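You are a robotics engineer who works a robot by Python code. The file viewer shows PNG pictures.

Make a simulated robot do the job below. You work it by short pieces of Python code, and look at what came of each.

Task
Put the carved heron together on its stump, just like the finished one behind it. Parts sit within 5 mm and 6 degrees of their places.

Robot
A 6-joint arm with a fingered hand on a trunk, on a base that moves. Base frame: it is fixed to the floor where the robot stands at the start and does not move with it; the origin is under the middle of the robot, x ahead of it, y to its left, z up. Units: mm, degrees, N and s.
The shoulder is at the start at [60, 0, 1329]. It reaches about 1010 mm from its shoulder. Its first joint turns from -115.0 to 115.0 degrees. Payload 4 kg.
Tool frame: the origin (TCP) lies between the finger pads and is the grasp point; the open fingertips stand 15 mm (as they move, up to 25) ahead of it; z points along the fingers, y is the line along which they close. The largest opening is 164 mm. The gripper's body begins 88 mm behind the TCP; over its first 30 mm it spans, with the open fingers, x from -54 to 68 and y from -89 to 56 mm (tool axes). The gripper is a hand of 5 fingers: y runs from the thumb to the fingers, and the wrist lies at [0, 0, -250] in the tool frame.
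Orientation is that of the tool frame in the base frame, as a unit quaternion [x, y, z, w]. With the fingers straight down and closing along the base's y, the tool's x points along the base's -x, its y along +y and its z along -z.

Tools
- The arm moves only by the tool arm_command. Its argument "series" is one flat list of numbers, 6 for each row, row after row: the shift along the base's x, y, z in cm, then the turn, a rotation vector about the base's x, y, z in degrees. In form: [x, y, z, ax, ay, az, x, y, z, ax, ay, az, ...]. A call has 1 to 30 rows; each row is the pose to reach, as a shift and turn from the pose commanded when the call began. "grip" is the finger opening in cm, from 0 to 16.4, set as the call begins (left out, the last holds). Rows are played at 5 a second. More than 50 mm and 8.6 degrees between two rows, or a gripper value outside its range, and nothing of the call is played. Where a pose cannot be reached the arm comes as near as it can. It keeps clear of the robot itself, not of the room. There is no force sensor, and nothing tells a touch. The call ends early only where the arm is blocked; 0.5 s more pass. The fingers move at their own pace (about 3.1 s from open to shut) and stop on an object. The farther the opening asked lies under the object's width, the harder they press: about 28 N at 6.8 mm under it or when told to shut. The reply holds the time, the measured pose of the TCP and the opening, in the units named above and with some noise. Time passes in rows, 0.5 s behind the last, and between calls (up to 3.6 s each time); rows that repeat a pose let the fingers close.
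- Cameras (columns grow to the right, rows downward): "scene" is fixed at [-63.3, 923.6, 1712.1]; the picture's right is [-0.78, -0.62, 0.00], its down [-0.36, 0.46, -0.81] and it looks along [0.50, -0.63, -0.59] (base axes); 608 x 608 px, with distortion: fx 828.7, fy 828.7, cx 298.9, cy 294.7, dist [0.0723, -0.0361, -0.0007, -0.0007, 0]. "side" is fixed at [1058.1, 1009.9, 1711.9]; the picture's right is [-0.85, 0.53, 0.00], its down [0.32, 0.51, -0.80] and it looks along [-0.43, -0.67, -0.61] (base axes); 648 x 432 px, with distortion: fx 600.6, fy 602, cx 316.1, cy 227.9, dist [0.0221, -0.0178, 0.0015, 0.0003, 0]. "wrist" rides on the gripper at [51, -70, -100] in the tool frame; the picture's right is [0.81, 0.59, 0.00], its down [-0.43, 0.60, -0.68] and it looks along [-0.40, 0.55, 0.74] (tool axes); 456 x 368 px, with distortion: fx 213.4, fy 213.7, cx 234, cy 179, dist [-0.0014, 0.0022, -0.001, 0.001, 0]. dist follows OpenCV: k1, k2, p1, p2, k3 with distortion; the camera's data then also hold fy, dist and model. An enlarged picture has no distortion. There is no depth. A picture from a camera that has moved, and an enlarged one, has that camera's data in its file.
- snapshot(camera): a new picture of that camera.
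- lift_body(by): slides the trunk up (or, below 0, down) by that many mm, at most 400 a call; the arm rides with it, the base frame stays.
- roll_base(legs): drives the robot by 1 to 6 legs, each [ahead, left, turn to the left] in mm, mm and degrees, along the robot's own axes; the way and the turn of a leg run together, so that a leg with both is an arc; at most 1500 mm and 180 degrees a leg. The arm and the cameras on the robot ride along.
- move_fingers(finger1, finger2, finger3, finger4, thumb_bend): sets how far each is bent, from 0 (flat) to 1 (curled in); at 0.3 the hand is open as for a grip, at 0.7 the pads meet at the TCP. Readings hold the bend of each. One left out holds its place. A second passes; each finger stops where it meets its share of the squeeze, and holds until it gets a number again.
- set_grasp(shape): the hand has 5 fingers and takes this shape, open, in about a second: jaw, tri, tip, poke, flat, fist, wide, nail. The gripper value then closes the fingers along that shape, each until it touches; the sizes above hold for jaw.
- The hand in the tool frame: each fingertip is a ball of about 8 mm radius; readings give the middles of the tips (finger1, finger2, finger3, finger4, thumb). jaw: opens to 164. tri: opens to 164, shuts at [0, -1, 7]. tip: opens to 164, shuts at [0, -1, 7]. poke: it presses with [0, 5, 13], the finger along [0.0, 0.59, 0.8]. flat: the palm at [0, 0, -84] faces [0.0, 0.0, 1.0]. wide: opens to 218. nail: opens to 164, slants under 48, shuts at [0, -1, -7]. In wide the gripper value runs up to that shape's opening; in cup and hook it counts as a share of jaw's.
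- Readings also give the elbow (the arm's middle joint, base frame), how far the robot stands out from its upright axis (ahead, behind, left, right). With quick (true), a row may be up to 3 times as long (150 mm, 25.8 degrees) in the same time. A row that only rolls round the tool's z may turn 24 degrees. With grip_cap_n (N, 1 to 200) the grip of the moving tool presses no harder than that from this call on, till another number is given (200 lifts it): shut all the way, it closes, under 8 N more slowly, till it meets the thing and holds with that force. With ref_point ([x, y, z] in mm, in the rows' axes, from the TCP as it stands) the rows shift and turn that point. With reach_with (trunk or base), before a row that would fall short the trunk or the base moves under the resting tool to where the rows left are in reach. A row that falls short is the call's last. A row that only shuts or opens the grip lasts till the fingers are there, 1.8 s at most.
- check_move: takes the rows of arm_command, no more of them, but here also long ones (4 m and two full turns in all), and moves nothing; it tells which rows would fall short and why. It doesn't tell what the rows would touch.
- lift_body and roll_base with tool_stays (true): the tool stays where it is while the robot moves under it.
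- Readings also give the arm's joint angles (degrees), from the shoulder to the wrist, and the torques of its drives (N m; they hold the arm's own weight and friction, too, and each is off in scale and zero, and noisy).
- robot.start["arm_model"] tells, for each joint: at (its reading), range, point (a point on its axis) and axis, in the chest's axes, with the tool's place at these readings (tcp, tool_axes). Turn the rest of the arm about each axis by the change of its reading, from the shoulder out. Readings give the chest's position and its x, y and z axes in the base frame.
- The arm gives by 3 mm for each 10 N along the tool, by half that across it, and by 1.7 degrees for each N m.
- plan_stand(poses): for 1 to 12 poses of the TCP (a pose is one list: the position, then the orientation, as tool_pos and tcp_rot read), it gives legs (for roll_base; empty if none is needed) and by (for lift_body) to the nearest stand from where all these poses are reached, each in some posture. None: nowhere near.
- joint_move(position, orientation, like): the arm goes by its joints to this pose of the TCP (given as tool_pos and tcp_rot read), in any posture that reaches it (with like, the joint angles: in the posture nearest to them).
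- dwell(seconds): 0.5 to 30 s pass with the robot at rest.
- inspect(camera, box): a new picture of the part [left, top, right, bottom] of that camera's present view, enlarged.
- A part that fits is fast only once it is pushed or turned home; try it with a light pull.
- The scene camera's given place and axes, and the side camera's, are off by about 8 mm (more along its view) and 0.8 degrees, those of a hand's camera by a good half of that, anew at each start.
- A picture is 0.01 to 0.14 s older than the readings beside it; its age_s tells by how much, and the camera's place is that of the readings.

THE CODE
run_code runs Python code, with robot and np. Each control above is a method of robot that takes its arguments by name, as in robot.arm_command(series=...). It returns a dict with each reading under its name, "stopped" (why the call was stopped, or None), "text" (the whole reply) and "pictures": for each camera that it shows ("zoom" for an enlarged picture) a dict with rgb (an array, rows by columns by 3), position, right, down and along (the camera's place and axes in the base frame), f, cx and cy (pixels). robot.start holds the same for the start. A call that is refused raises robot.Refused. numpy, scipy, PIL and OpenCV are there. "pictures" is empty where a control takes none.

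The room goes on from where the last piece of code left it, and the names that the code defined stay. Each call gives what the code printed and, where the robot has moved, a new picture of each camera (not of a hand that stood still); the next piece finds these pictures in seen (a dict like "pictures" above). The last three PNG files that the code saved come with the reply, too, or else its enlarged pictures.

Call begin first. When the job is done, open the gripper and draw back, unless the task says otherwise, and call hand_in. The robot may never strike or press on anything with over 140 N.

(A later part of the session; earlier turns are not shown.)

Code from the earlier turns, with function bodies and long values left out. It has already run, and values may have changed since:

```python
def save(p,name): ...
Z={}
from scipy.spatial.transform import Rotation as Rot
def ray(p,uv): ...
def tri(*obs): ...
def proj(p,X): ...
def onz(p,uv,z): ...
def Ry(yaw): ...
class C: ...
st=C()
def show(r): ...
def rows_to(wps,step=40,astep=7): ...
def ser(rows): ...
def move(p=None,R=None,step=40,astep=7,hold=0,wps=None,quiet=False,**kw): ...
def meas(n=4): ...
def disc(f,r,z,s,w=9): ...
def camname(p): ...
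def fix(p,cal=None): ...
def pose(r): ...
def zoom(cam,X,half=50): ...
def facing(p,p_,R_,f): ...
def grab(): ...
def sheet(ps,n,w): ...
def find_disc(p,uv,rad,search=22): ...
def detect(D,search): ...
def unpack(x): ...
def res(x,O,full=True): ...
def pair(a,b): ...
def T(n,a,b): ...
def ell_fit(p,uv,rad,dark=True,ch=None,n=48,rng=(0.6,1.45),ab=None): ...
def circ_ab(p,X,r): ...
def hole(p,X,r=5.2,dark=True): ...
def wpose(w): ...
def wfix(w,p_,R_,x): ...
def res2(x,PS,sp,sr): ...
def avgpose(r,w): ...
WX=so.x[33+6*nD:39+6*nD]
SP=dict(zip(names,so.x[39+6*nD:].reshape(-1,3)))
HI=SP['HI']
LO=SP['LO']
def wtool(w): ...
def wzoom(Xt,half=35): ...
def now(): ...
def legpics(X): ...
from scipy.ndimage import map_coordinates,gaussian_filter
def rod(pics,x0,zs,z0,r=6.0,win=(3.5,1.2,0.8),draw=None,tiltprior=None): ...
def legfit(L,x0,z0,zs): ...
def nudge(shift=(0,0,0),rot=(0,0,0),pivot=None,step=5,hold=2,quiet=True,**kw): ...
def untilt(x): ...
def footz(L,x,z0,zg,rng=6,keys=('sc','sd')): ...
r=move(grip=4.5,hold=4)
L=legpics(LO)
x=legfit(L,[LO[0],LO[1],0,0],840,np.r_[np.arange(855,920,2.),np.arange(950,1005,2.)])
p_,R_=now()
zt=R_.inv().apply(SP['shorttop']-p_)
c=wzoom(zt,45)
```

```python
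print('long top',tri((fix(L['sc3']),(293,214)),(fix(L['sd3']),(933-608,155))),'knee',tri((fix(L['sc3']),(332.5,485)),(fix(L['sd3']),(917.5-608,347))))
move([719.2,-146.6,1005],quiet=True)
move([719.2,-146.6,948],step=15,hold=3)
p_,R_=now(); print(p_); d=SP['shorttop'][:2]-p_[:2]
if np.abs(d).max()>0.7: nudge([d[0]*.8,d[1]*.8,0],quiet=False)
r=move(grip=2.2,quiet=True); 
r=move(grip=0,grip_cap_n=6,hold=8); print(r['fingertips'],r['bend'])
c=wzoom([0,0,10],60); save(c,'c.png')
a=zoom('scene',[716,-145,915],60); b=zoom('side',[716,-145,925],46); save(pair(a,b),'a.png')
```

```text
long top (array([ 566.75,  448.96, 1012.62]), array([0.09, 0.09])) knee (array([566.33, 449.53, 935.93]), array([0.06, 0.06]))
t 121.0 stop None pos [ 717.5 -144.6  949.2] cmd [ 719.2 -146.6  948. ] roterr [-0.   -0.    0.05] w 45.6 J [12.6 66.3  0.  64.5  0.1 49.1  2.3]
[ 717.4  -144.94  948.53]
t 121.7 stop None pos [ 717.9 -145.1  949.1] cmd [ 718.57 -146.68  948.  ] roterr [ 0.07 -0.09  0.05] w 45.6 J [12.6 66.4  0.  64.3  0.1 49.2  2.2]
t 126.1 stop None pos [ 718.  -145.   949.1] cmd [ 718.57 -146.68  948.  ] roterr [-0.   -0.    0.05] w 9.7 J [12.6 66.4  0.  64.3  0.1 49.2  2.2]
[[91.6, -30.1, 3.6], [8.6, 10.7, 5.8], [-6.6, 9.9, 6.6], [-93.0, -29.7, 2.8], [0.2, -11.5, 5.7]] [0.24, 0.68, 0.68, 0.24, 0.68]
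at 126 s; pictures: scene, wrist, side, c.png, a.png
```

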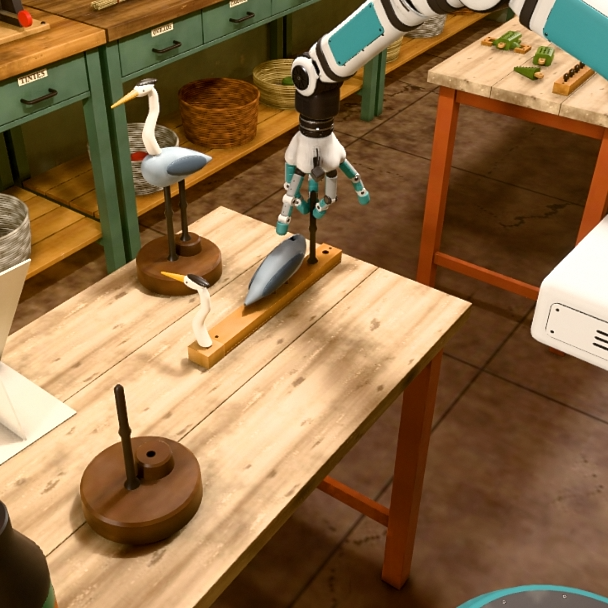

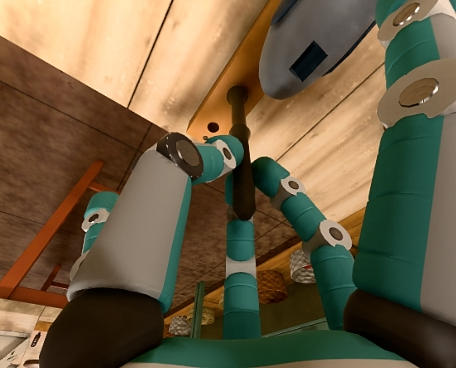

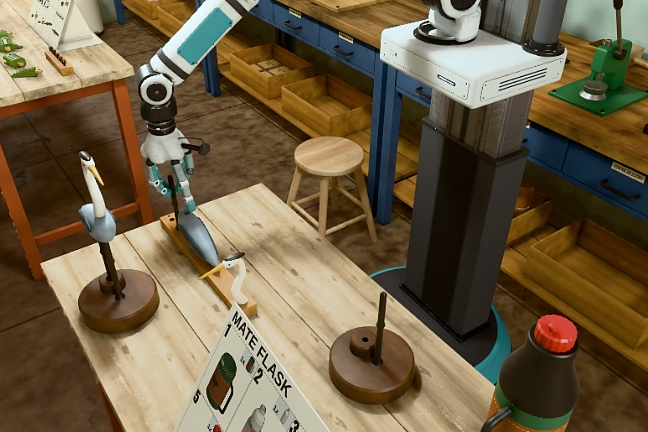

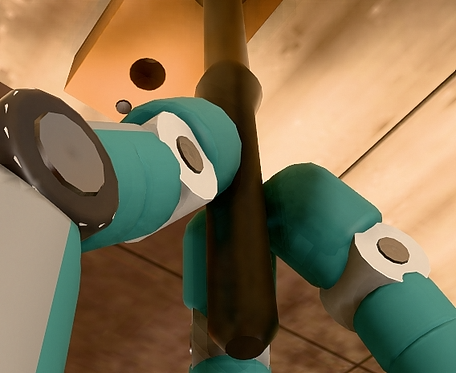

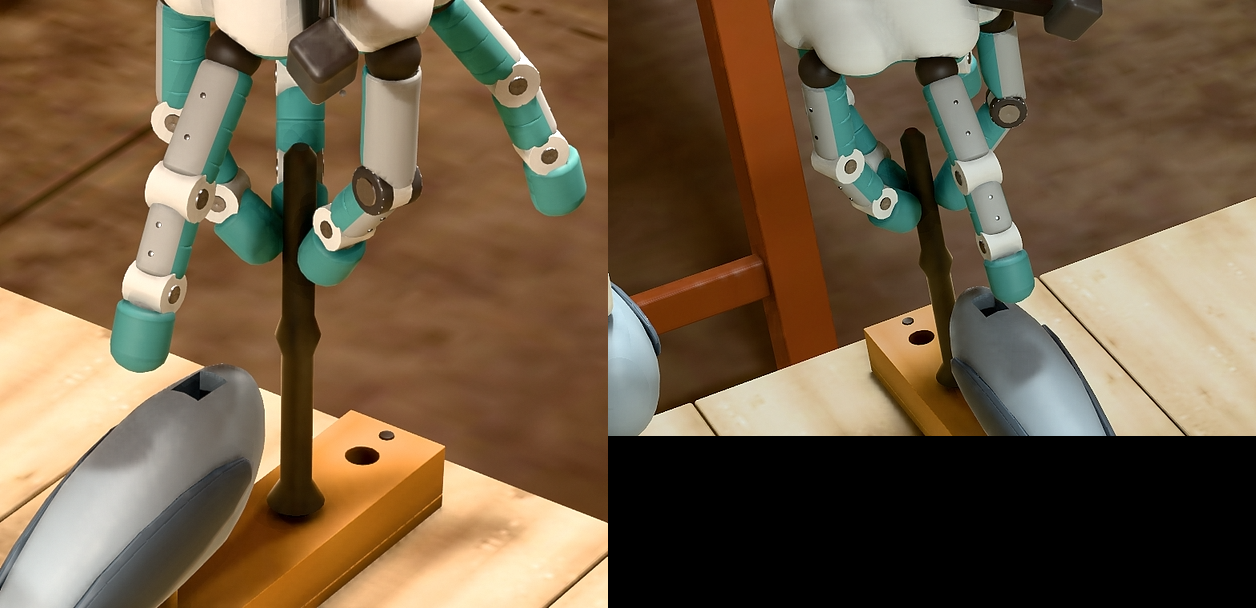

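```python
r=move(grip=0,grip_cap_n=20,hold=4,quiet=True); print(r['fingertips'],r['bend'])
move(st.p+[-0.5,0,12],step=3,quiet=True)
move(st.p+[-0.5,0,33],step=6,quiet=True)
move(wps=[([717,-146,1075],st.R),([570,-130,1075],st.R),([568.5,411,1075],st.R)],step=35,quiet=True)
r=move([568.5,411,1025],step=15,hold=3); print(r['fingertips'])
L=legpics(HI); x=legfit(L,[HI[0],HI[1],0,0],875,np.arange(918,965,1.5)); print(footz(L,x,875,905).ravel())
save(pair(L['sc'],L['sd']),'a.png'); save(pair(L['sc2'],L['sd2']),'b.png')
```

```text
[[90.5, -29.2, 5.4], [7.3, 9.9, 6.2], [-5.5, 8.6, 6.3], [-90.0, -29.3, 5.6], [0.1, -10.7, 4.8]] [0.27, 0.69, 0.69, 0.26, 0.67]
t 138.8 stop None pos [ 567.7  411.7 1024.1] cmd [ 568.5  411.  1025. ] roterr [-0.   -0.    0.05] w 10.1 J [-39.   54.6   0.   74.3   0.1  50.9  53.8]
[[88.6, -29.1, 5.4], [6.9, 9.5, 5.8], [-5.6, 7.8, 6.2], [-90.0, -29.3, 5.6], [0.1, -10.7, 4.8]]
axis at 875 [565.49 412.17] tilt deg [0.71 0.23] err 0.013 [(32, 11.66), (32, 11.64), (32, 11.68), (32, 11.63)]
[907.6  10.9 907.3  10.9]
at 139 s; pictures: scene, wrist, side, a.png, b.png
```

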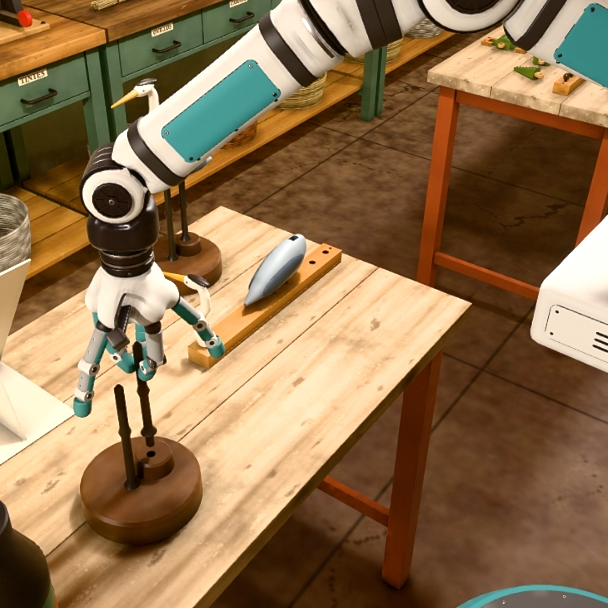

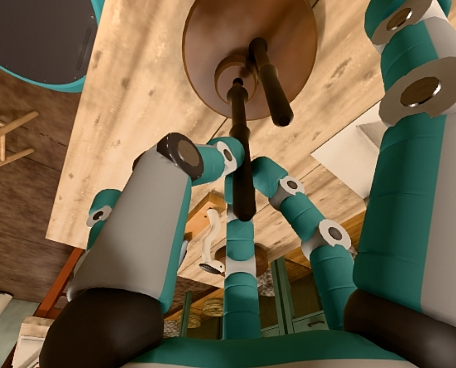

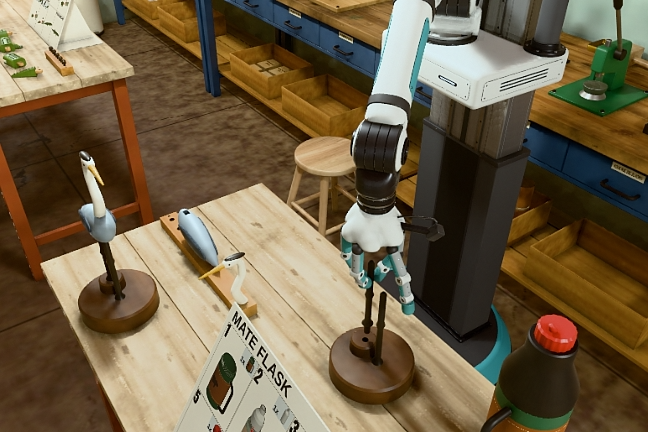

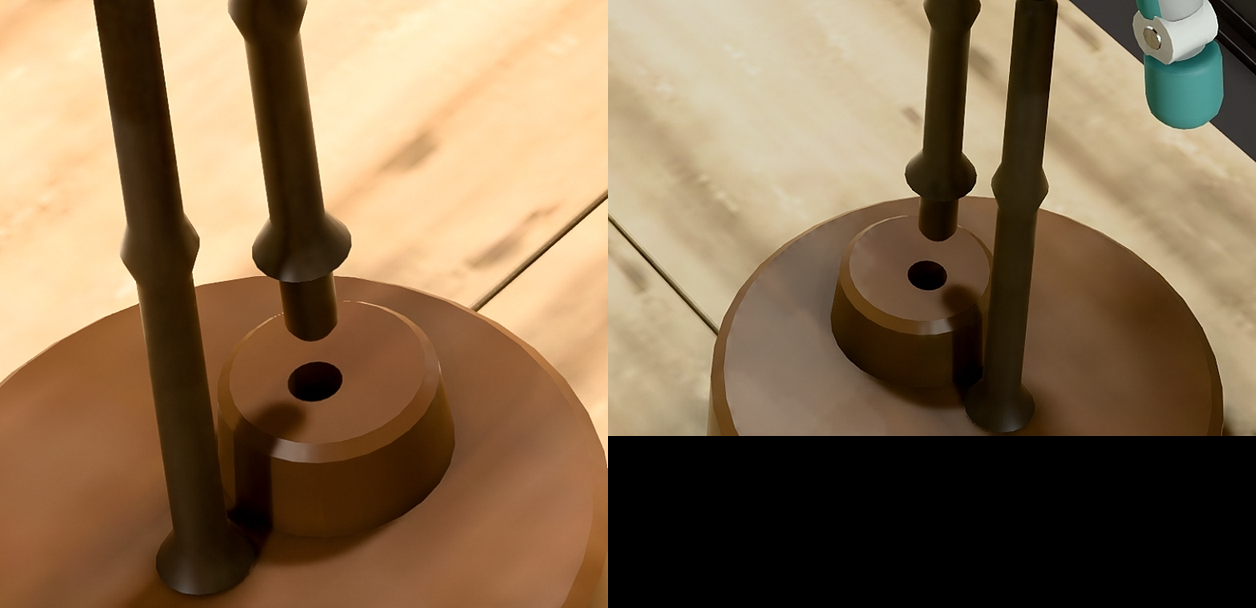

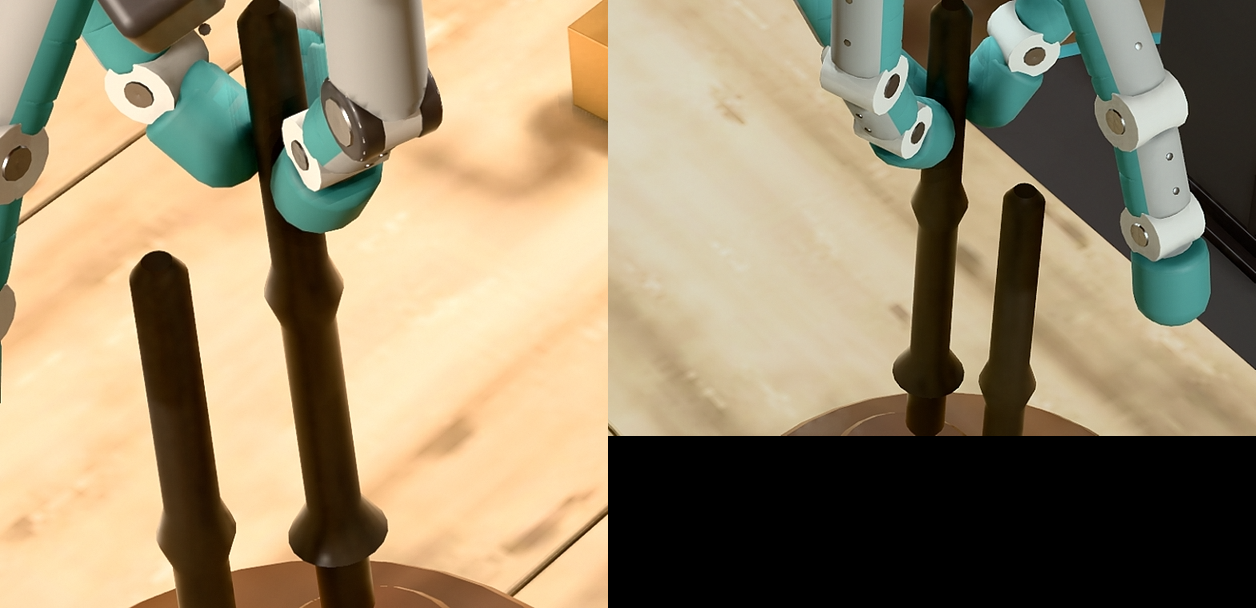

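```python
nudge([HI[0]-x[0],HI[1]-x[1],-14],untilt(x),np.r_[x[:2],875])
for i in range(4):
    L=legpics(HI); x=legfit(L,[HI[0],HI[1],0,0],865,np.arange(906,953,1.5)); d=HI[:2]-x[:2]; print('off',d,footz(L,x,865,893).ravel())
    if np.abs(d).max()<0.45 or i==3: break
    nudge([d[0]*.7,d[1]*.7,0])
show(st.last); print(st.last['joint torques'])
save(pair(L['sc'],L['sd']),'a.png')
```

```text
axis at 865 [566.46 411.9 ] tilt deg [ 0.37 -0.  ] err 0.018 [(32, 11.64), (32, 11.61), (32, 11.67), (32, 11.61)]
off [ 1.35 -0.12] [893.7  10.9 893.6  10.9]
axis at 865 [567.5  411.68] tilt deg [ 0.37 -0.01] err 0.018 [(32, 11.65), (32, 11.64), (32, 11.66), (32, 11.62)]
off [0.32 0.1 ] [893.4  10.9 893.   10.7]
t 141.4 stop None pos [ 568.6  410.3 1010.8] cmd [ 569.9   409.92 1011.02] roterr [0.02 0.19 0.05] w 10.1 J [-38.8  55.8   0.   74.4   0.   49.2  53.7]
[-0.74, -30.97, -0.8, -11.93, 0.2, -0.11, 0.01]
at 141 s; pictures: scene, wrist, side, a.png
```

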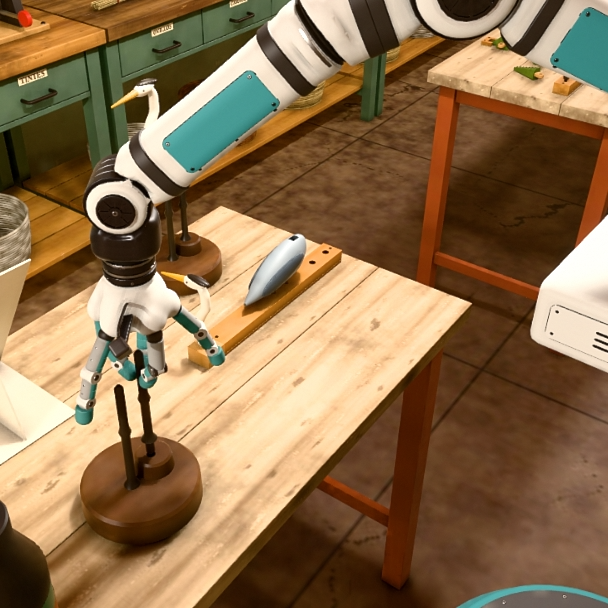

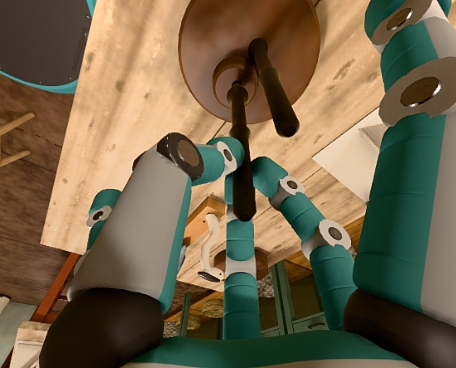

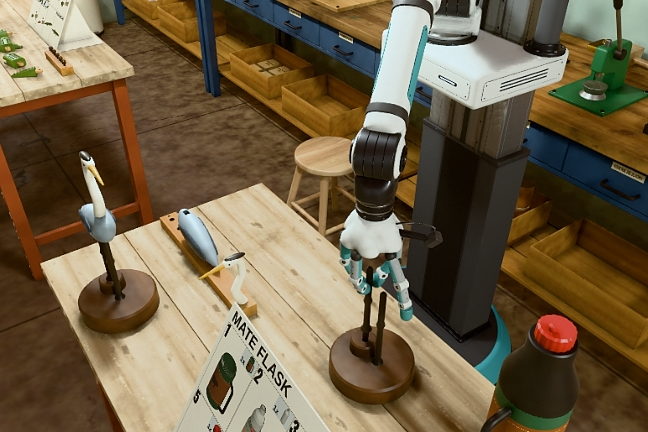

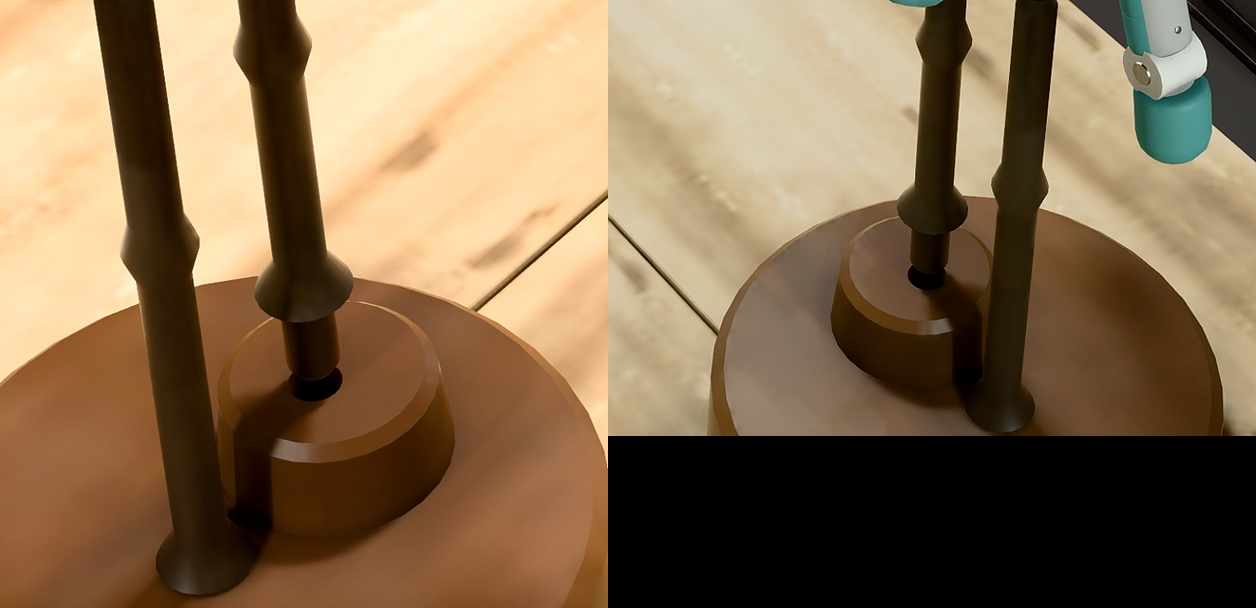

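```python
for dz,zg in [(-11,882),(-10,872),(-6,866),(-3,864),(-3,864),(-2,864)]:
    r=nudge([0,0,dz],step=2,quiet=False); print(r['joint torques'])
    L=legpics(HI); x=legfit(L,[HI[0],HI[1],0,0],865,np.arange(zg+13,zg+60,1.5)); fz=footz(L,x,865,zg); print('foot',fz.ravel())
    if abs(fz[1,0]-zg)>2.5: break
save(pair(L['sc'],L['sd']),'a.png')
```

```text
t 143.5 stop None pos [ 569.7  409.4 1001.8] cmd [ 569.9   409.92 1000.02] roterr [0.02 0.19 0.05] w 10.1 J [-38.9  56.9   0.   74.    0.   48.5  53.8]
[-0.73, -31.32, -0.79, -11.86, 0.23, -0.06, 0.05]
axis at 865 [567.64 412.03] tilt deg [0.28 0.08] err 0.02 [(32, 11.64), (32, 11.64), (32, 11.67), (32, 11.62)]
foot [883.1  10.9 883.   10.9]
t 145.4 stop None pos [568.  410.  990.5] cmd [569.9  409.92 990.02] roterr [0.02 0.19 0.05] w 10.0 J [-38.8  58.1   0.   73.5   0.   47.8  53.7]
[-0.28, -31.8, -0.64, -11.98, 0.28, -0.13, 0.06]
axis at 865 [568.04 412.1 ] tilt deg [ 0.29 -0.11] err 0.027 [(32, 11.62), (32, 11.62), (32, 11.64), (32, 11.6)]
foot [872.6  10.7 872.8  10.9]
t 146.9 stop None pos [569.4 410.5 983.8] cmd [569.9  409.92 984.02] roterr [0.05 0.35 0.14] w 10.0 J [-38.8  58.8   0.   73.3   0.1  47.3  53.7]
[-0.27, -31.62, -0.76, -11.84, 0.16, -0.15, -0.01]
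axis at 865 [568.07 411.83] tilt deg [ 0.34 -0.17] err 0.03 [(32, 11.59), (32, 11.63), (28, 11.62), (29, 11.62)]
foot [866.1  10.9 866.1  10.9]
t 148.2 stop None pos [568.1 411.  981.8] cmd [569.9  409.92 981.02] roterr [0.02 0.19 0.05] w 10.1 J [-38.8  58.9   0.   73.4   0.1  47.1  53.7]
[-0.6, -29.94, -1.21, -10.73, 0.25, -0.11, 0.04]
axis at 865 [568.   411.85] tilt deg [ 0.13 -0.44] err 0.029 [(32, 11.59), (32, 11.62), (27, 11.6), (28, 11.59)]
foot [862.8  10.7 863.   10.7]
t 149.5 stop None pos [567.8 410.6 980.5] cmd [569.9  409.92 978.02] roterr [0.05 0.35 0.05] w 10.2 J [-38.8  59.2   0.   73.1   0.1  47.1  53.7]
[-0.62, -26.46, -1.01, -8.98, 0.19, -0.11, 0.0]
axis at 865 [568.05 411.97] tilt deg [ 0.24 -0.2 ] err 0.027 [(32, 11.58), (32, 11.61), (27, 11.62), (28, 11.6)]
foot [863.   10.9 864.2  10.9]
t 150.6 stop None pos [569.2 409.4 980.8] cmd [569.9  409.92 976.02] roterr [0.28 0.24 0.21] w 10.2 J [-38.8  59.3   0.   72.9   0.1  47.1  53.6]
[-0.33, -23.35, -1.31, -7.43, 0.2, -0.15, -0.01]
axis at 865 [568.12 412.01] tilt deg [ 0.52 -0.06] err 0.029 [(32, 11.58), (32, 11.62), (27, 11.63), (28, 11.62)]
foot [862.8  10.7 864.1  10.9]
at 151 s; pictures: scene, wrist, side, a.png
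```

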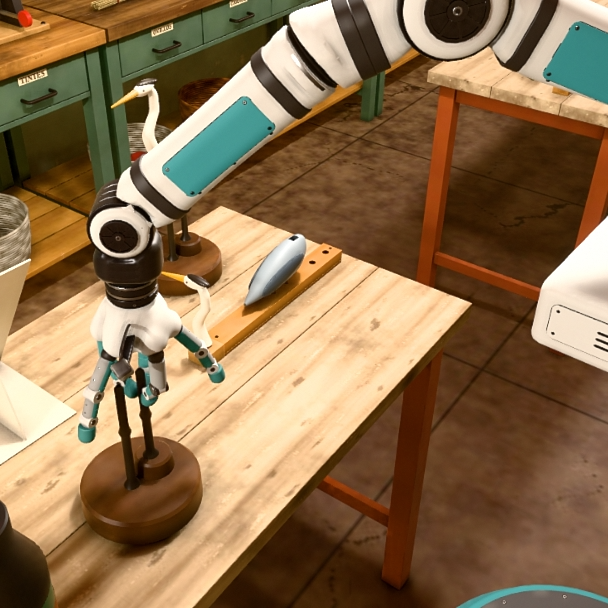

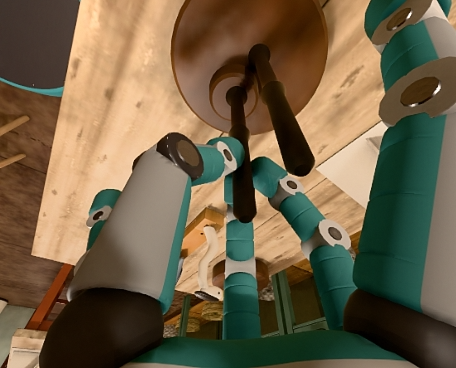

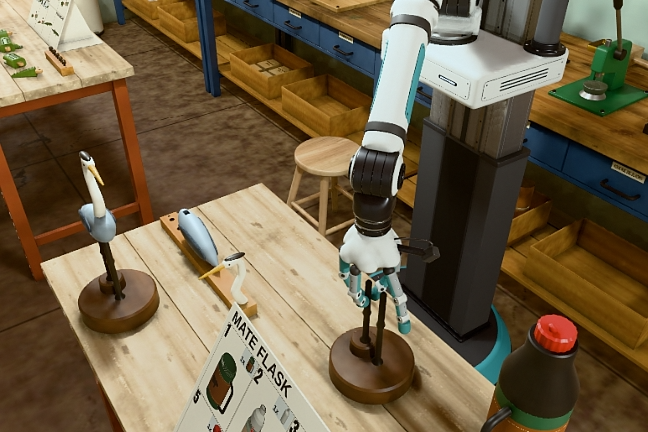

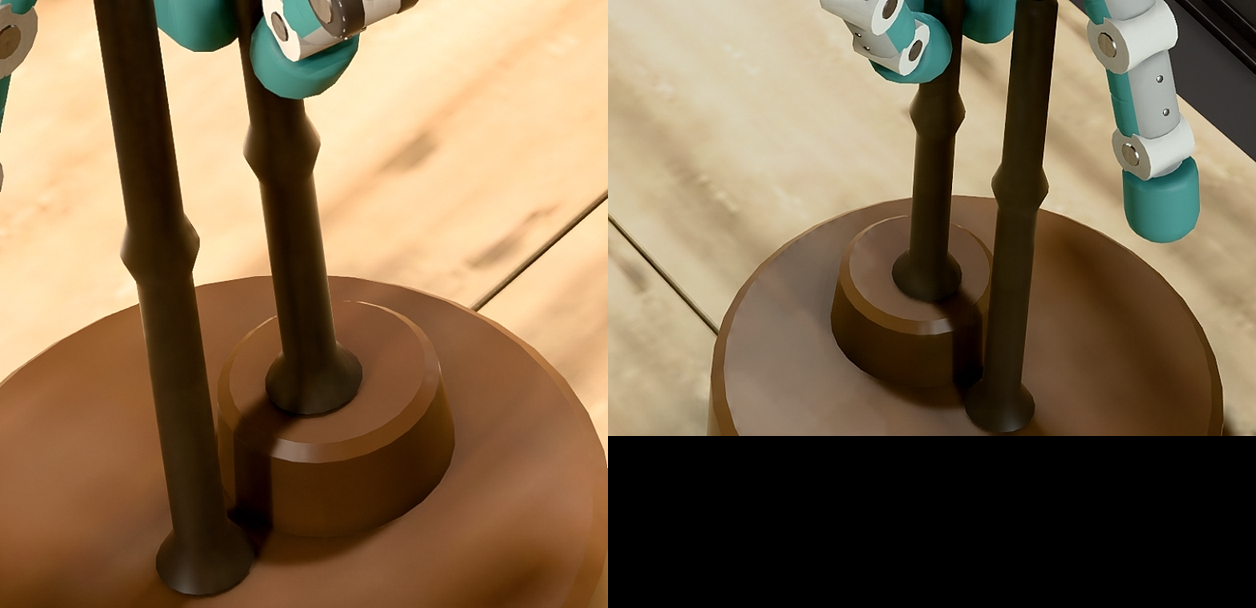

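```python
nudge([-0.5,0,5],step=2.5)
r=move(grip=4.0,hold=4); print(r['fingertips'])
move(st.p+[0,0,100],Ry(-105),step=15,quiet=True)
move([600,100,1082],quiet=True,grip=11)
# camera straight over the body, hand open
move([711,-43,1010],Ry(-87.5),hold=3)
L=dict(sc=zoom('scene',[567,431,890],51),sd=zoom('side',[567,431,890],36),sc3=zoom('scene',[567,431,975],51),sd3=zoom('side',[567,431,975],36))
xl=legfit(L,[LO[0],LO[1],0,0],1012,np.r_[np.arange(855,920,2.),np.arange(950,1005,2.)])
xs=legfit(L,[HI[0],HI[1],0,0],1012,np.r_[np.arange(880,920,2.),np.arange(950,1005,2.)])
save(pair(L['sc3'],L['sd3']),'a.png')
print('pins',onz(fix(Z['sc_body']),(397,331),825.5),onz(fix(Z['sc_body']),(324,386),825.5))
p_,R_=now(); c=wzoom(R_.inv().apply(np.array([711,-25,880])-p_),75); save(c,'c.png')
```

```text
t 154.5 stop None pos [567.2 409.8 981.5] cmd [569.4  409.92 981.02] roterr [-0.14  0.21  0.05] w 39.2 J [-38.8  58.9   0.   73.5   0.   47.   53.7]
[[112.2, -37.1, -10.8], [17.0, 22.7, 5.4], [-15.6, 22.3, 6.5], [-113.4, -36.6, -10.8], [0.1, -28.0, 7.4]]
t 160.1 stop None pos [ 710.2  -44.  1009.3] cmd [ 711.  -43. 1010.] roterr [-0.    0.16 -0.23] w 109.9 J [ 4.  56.4  0.  73.6  0.  50.1 -6.3]
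axis at 1012 [566.41 449.46] tilt deg [ 0.02 -0.06] err 0.029 [(55, 11.76), (51, 11.73), (37, 11.75), (37, 11.71)]
axis at 1012 [567.76 411.44] tilt deg [-0.   -0.13] err 0.023 [(28, 11.66), (28, 11.64), (48, 11.7), (48, 11.66)]
pins [711.85 -61.92 825.5 ] [710.74 -24.46 825.5 ]
at 160 s; pictures: scene, wrist, side, a.png, c.png
```

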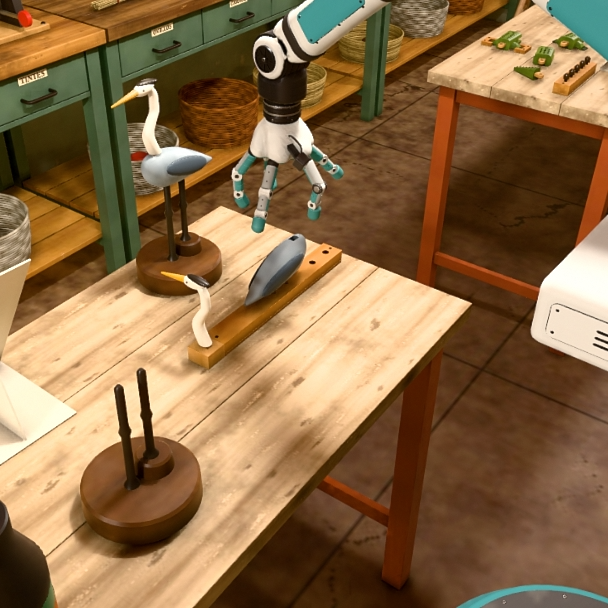

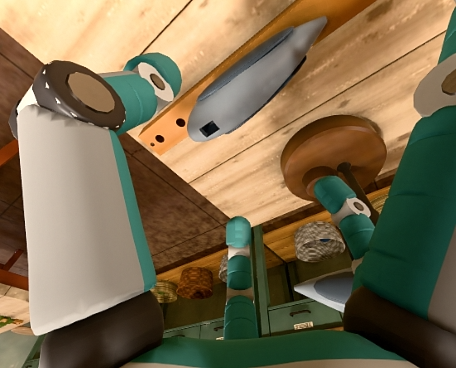

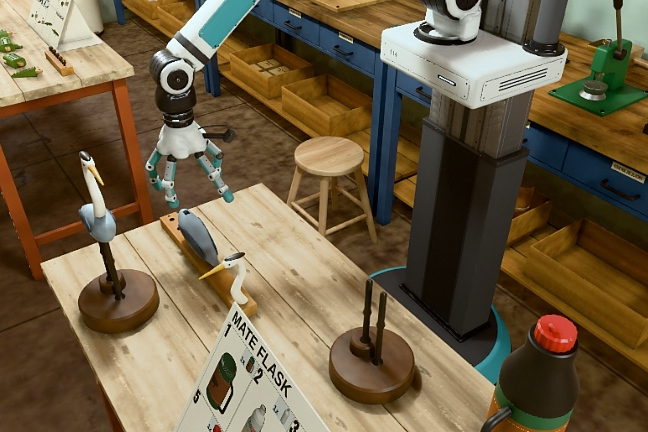

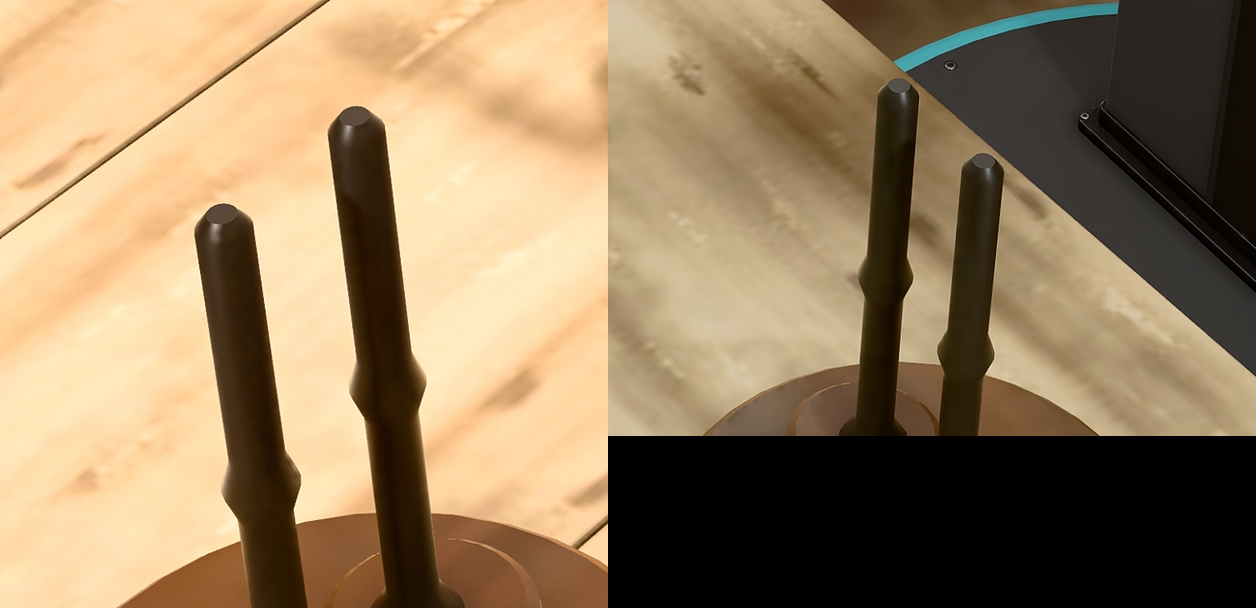

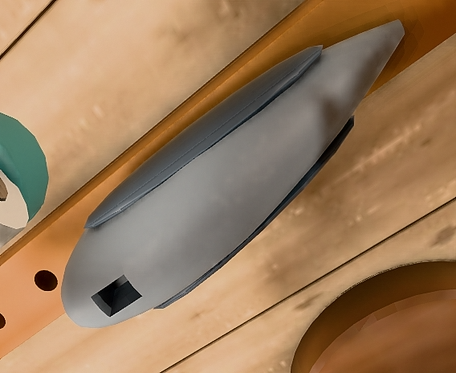

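```python
TOPL=tri((fix(L['sc3']),(222,214)),(fix(L['sd3']),(984-608,160.5)))[0]; TOPS=tri((fix(L['sc3']),(354.5,116)),(fix(L['sd3']),(899-608,86.5)))[0]; print(TOPL,TOPS)
BF={}
for n,a_,b_ in [('s1',(402,76),(840,47)),('s2',(433,88),(865,37)),('s3',(466,68),(846,20)),('s4',(435,54),(821,29)),('wrR',(174,372),(948,304)),('wrL',(258,411),(1020,275)),('wfL',(490,156),(909,58))]:
    BF[n]=T('body',a_,b_)[0]
cw=wfix(c,p_,R_,WX)
print('tail',tri((fix(Z['sc_body']),(152,459)),(cw,(402,25))))
print({k:(v,proj(cw,v)[0]) for k,v in BF.items()})
Rg=Rot.from_euler('z',2.5,degrees=True)*Rot.from_euler('x',-18,degrees=True)*Ry(-90); print(Rg.as_matrix())
Pg=np.array([711.4,-40,877.5])-Rg.apply([0,-3.5,6.5]); print(Pg)
Q=Rot.from_euler('z',179.5,degrees=True)
Pp=np.array([567,430.5,1060])+Q.apply(Pg-[711.3,-43,877])
rows=[(Pg-Rg.apply([0,0,80]),Rg),(Pg,Rg),(Pg+[0,0,120],Rg),(np.array([560,60,1100]),Rot.from_euler('z',60,degrees=True)*Rg),(np.array([560,200,1100]),Rot.from_euler('z',120,degrees=True)*Rg),(Pp+[0,0,40],Q*Rg),(Pp-[0,0,45],Q*Rg)]
print(robot.check_move(series=ser(rows))['text'])
```

```text
[ 566.22  449.42 1013.07] [ 567.83  411.46 1012.82]
tail (array([706.56,  60.13, 847.67]), array([0.19, 0.19]))
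{'s1': (array([718.36, -71.41, 912.47]), array([143.43, 293.77])), 's2': (array([707.2 , -72.65, 912.14]), array([124.58, 274.05])), 's3': (array([708.23, -90.25, 910.33]), array([ 92.85, 295.45])), 's4': (array([719.44, -88.92, 911.31]), array([111.89, 314.69])), 'wrR': (array([724.17,  30.02, 854.53]), array([350.23, 118.48])), 'wrL': (array([692.87,  28.09, 853.57]), array([315.95,  46.92])), 'wfL': (array([688.87, -77.69, 892.01]), array([ 91.57, 223.22]))}
[[-0.04  1.    0.01]
 [ 0.95  0.04 -0.31]
 [-0.31 -0.   -0.95]]
[714.81 -37.84 883.68]
every row is in reach
fingertips at the last pose, as now bent (base frame): [[603.0, 317.0, 998.0], [512.0, 391.0, 1004.0], [510.0, 461.0, 1027.0], [594.0, 531.0, 1067.0], [625.0, 430.0, 1015.0]]
at 160 s; pictures: scene, wrist, side
```

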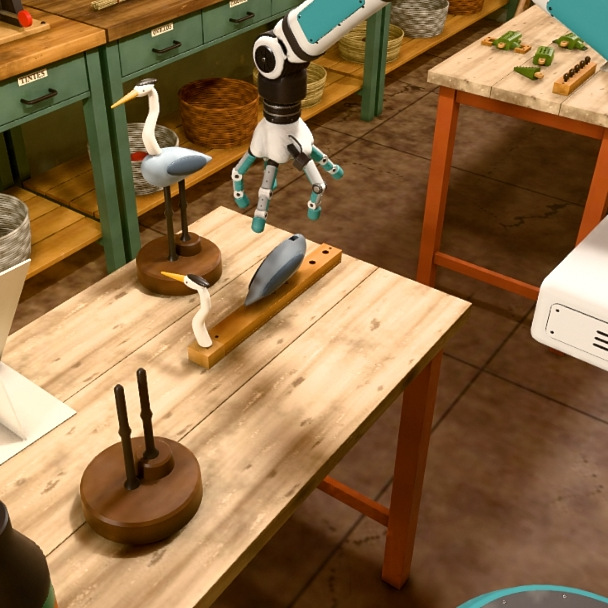

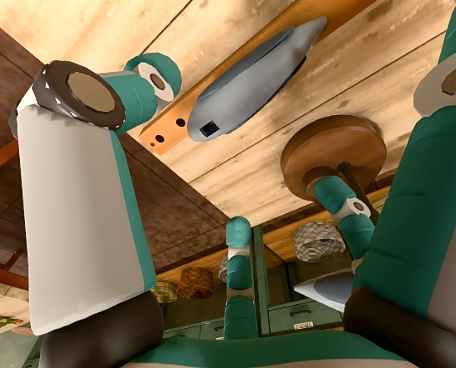

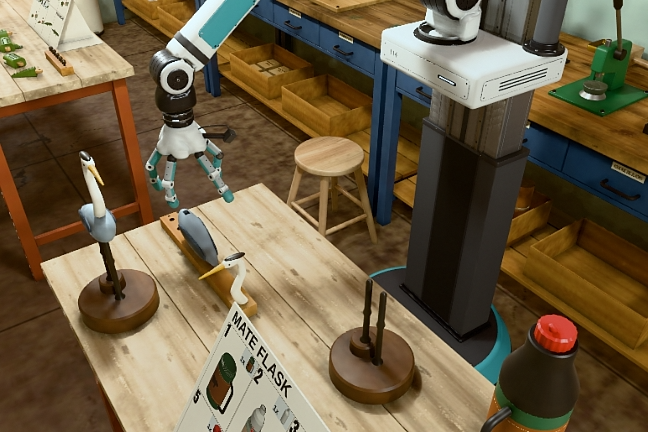

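```python
BF['tail']=tri((fix(Z['sc_body']),(152,459)),(cw,(402,25)))[0]
move(Pg-Rg.apply([0,0,90])+[1,0,0],Rg,grip=9.0,hold=2)
r=move(Pg+[1,0,0],step=12,hold=3); print(r['fingertips'])
p_,R_=now(); print(p_,p_-Pg)
a=zoom('scene',[710,-25,885],60); b=zoom('side',[710,-25,885],42); save(pair(a,b),'a.png')
c=robot.inspect(camera='wrist',box=[100,60,400,302])['pictures']['zoom']; save(c,'c.png')
```

```text
t 161.5 stop None pos [712.5  -9.6 971.7] cmd [714.6  -10.06 969.28] roterr [ 0.1   0.21 -0.15] w 89.3 J [ -5.8  62.1   0.   71.2 -23.5  50.3  19. ]
t 163.8 stop None pos [712.4 -36.4 882.8] cmd [715.81 -37.84 883.68] roterr [ 0.1   0.21 -0.15] w 89.9 J [ -3.4  72.7   0.   65.  -25.4  45.5  19.4]
[[112.7, -35.9, -10.7], [31.1, 43.1, 6.4], [-30.0, 43.2, 5.8], [-113.1, -37.1, -10.9], [-0.4, -52.8, 5.7]]
[712.35 -36.58 882.39] [-2.46  1.26 -1.29]
at 164 s; pictures: scene, wrist, side, a.png, c.png
```

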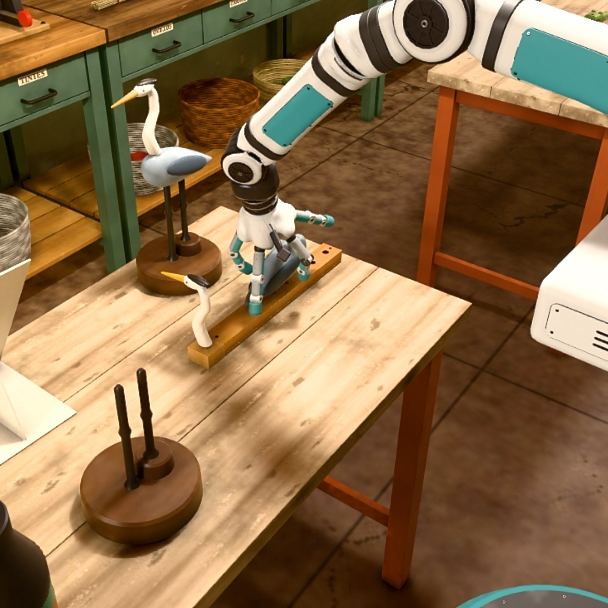

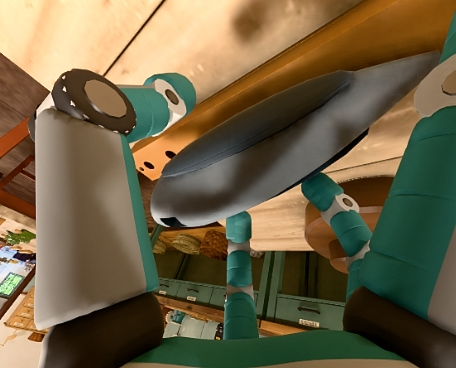

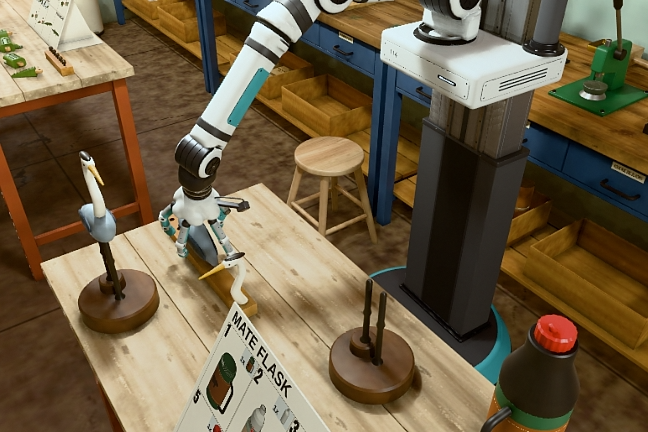

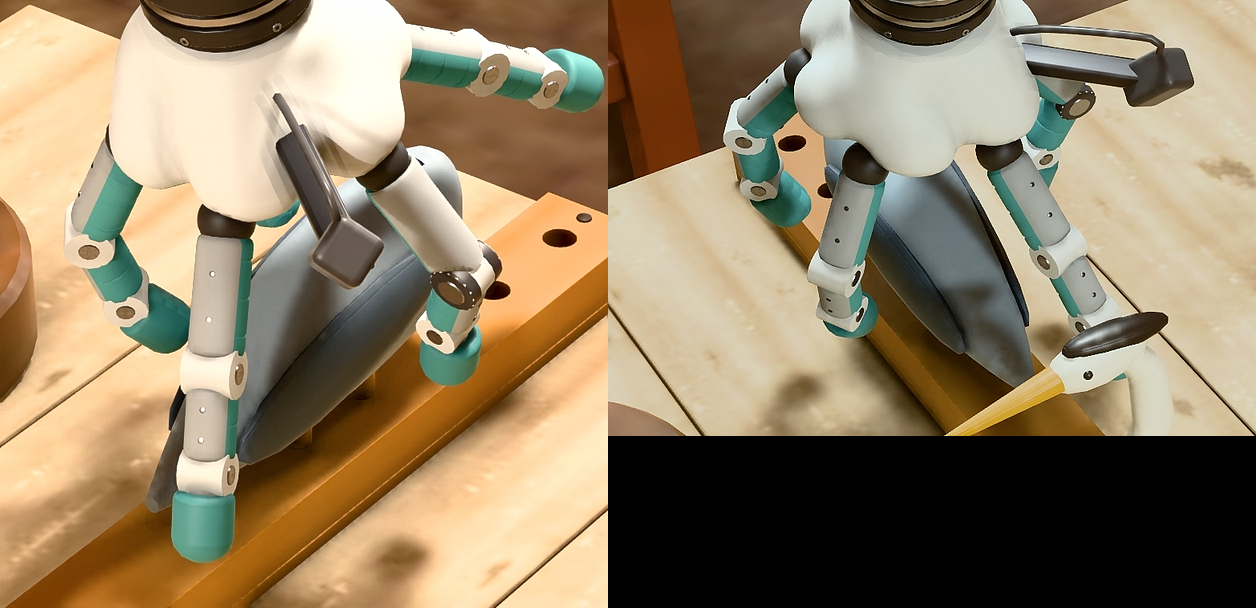

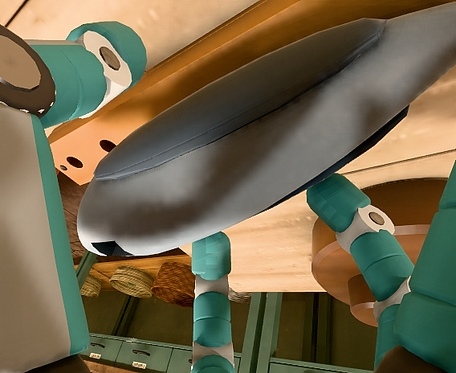

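```python
nudge([2.3,-1,0.5],quiet=False)
p_,R_=now(); print(p_,p_-Pg)
def wb(): return robot.inspect(camera='wrist',box=[130,20,456,283])['pictures']['zoom']
c0=wb(); ref_pose=(p_,R_); a0=zoom('scene',[710,-25,885],60); b0=zoom('side',[710,-25,885],42)
r=move(grip=7.0,quiet=True); print(r['fingertips'])
r=move(grip=4.0,grip_cap_n=6,hold=10); print(r['fingertips'],r['bend'])
c1=wb(); a=zoom('scene',[710,-25,885],60); b=zoom('side',[710,-25,885],42); save(pair(a,b),'a.png'); save(pair(c0,c1),'c.png')
```

```text
t 164.7 stop None pos [716.6 -38.5 884.2] cmd [718.11 -38.84 884.18] roterr [ 0.1   0.21 -0.15] w 89.9 J [ -3.3  73.1   0.   64.  -25.2  46.   18.9]
[717.18 -37.99 884.68] [ 2.37 -0.15  1.  ]
[[112.7, -35.9, -10.7], [24.6, 34.8, 6.2], [-25.0, 35.6, 7.1], [-112.4, -37.5, -10.4], [0.3, -42.7, 5.7]]
t 169.0 stop None pos [716.5 -38.3 884.4] cmd [718.11 -38.84 884.18] roterr [ 0.1   0.21 -0.15] w 53.5 J [ -3.3  73.1   0.   64.  -25.2  46.   18.8]
[[89.4, -28.1, 5.0], [18.8, 27.9, 5.9], [-18.8, 26.4, 6.1], [-90.5, -29.9, 4.8], [-0.1, -34.0, 5.3]] [0.27, 0.58, 0.58, 0.26, 0.57]
at 169 s; pictures: scene, wrist, side, a.png, c.png
```

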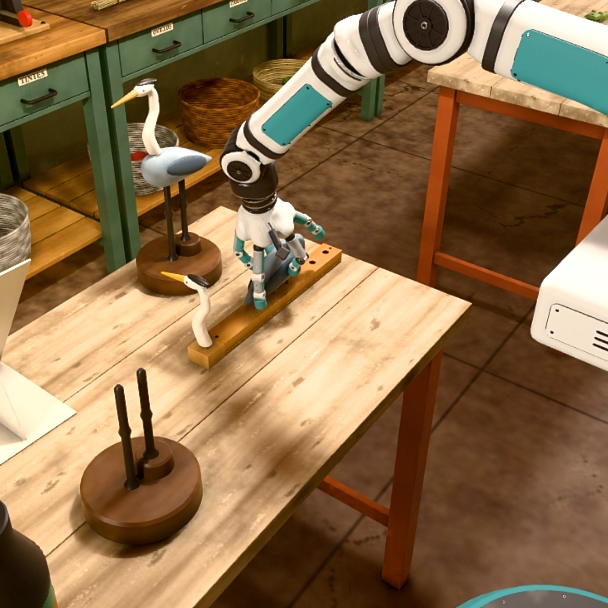

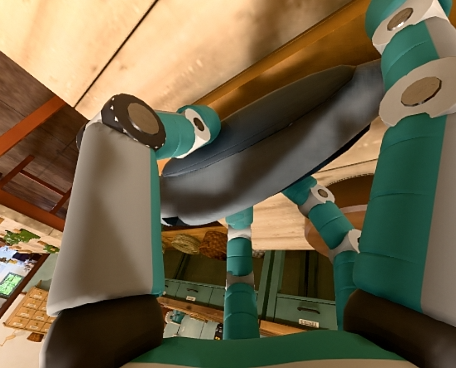

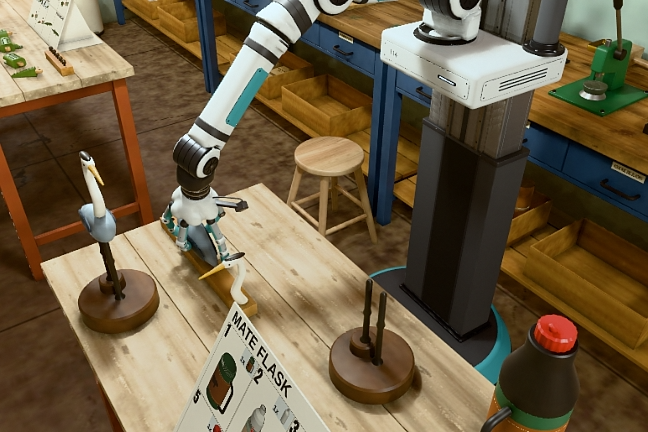

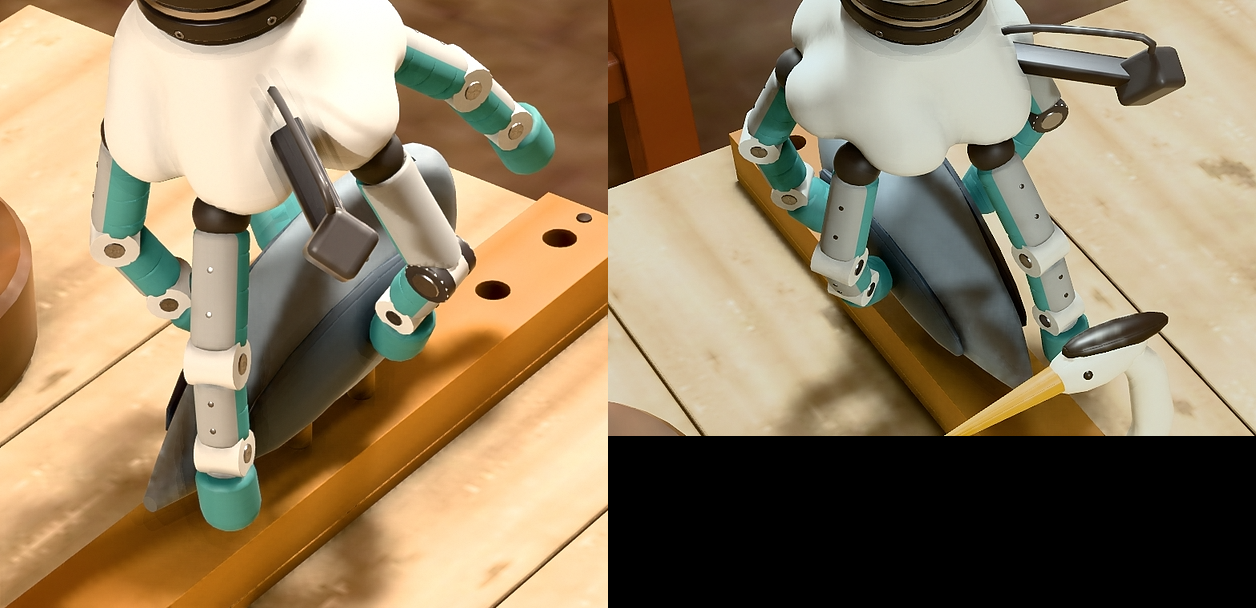

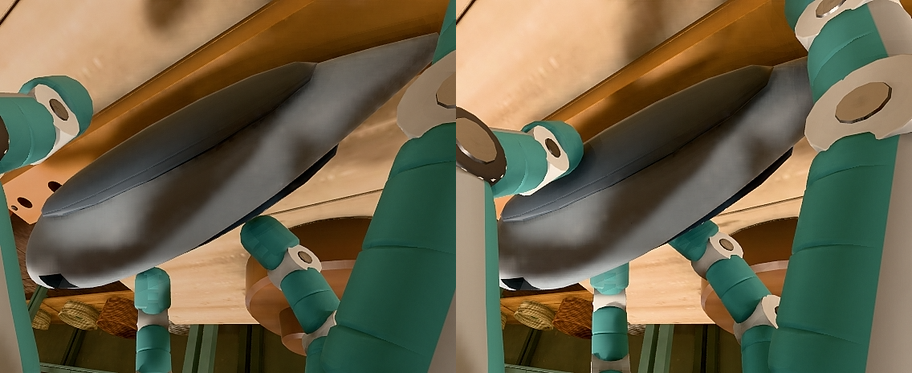

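```python
nudge([-0.8,0,0])
r=move(grip=4.0,grip_cap_n=26,hold=5); print(r['fingertips'],r['bend'],r['joint torques'])
c2=wb()
r=move(st.p+[0,0,12],step=2.5); print(r['joint torques'])
r=move(st.p+[0,0,48],step=5,hold=2); print(r['fingertips'],r['joint torques'])
c3=wb(); a=zoom('scene',[710,-25,885],60); b=zoom('side',[710,-25,885],42); save(pair(a,b),'a.png'); save(pair(c2,c3),'c.png')
```

```text
t 171.0 stop None pos [716.1 -38.7 884.5] cmd [717.31 -38.84 884.18] roterr [ 0.1   0.21 -0.15] w 52.4 J [ -3.3  73.    0.   64.3 -25.3  45.9  19. ]
[[89.4, -28.1, 5.0], [17.0, 25.2, 5.3], [-18.0, 24.9, 5.7], [-90.5, -29.9, 4.8], [-0.5, -32.3, 6.0]] [0.27, 0.6, 0.59, 0.26, 0.57] [0.19, -32.49, -0.85, -10.89, -0.28, 0.13, -0.05]
t 172.4 stop None pos [716.2 -39.2 896.6] cmd [717.31 -38.84 896.18] roterr [ 0.1   0.21 -0.15] w 52.4 J [ -3.2  71.2   0.   65.6 -25.1  46.2  18.7]
[-0.32, -33.28, -0.65, -11.7, -0.18, 0.29, -0.06]
t 174.8 stop None pos [717.6 -39.  943.4] cmd [717.31 -38.84 944.18] roterr [ 0.1   0.21 -0.15] w 52.3 J [ -3.2  65.3   0.   69.4 -24.3  48.2  17.4]
[[89.4, -28.1, 5.0], [18.4, 24.7, 4.9], [-18.0, 24.9, 5.7], [-89.3, -29.5, 4.6], [-0.5, -32.3, 6.0]] [-0.39, -32.62, -0.95, -12.54, -0.35, 0.2, 0.04]
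at 175 s; pictures: scene, wrist, side, a.png, c.png
```

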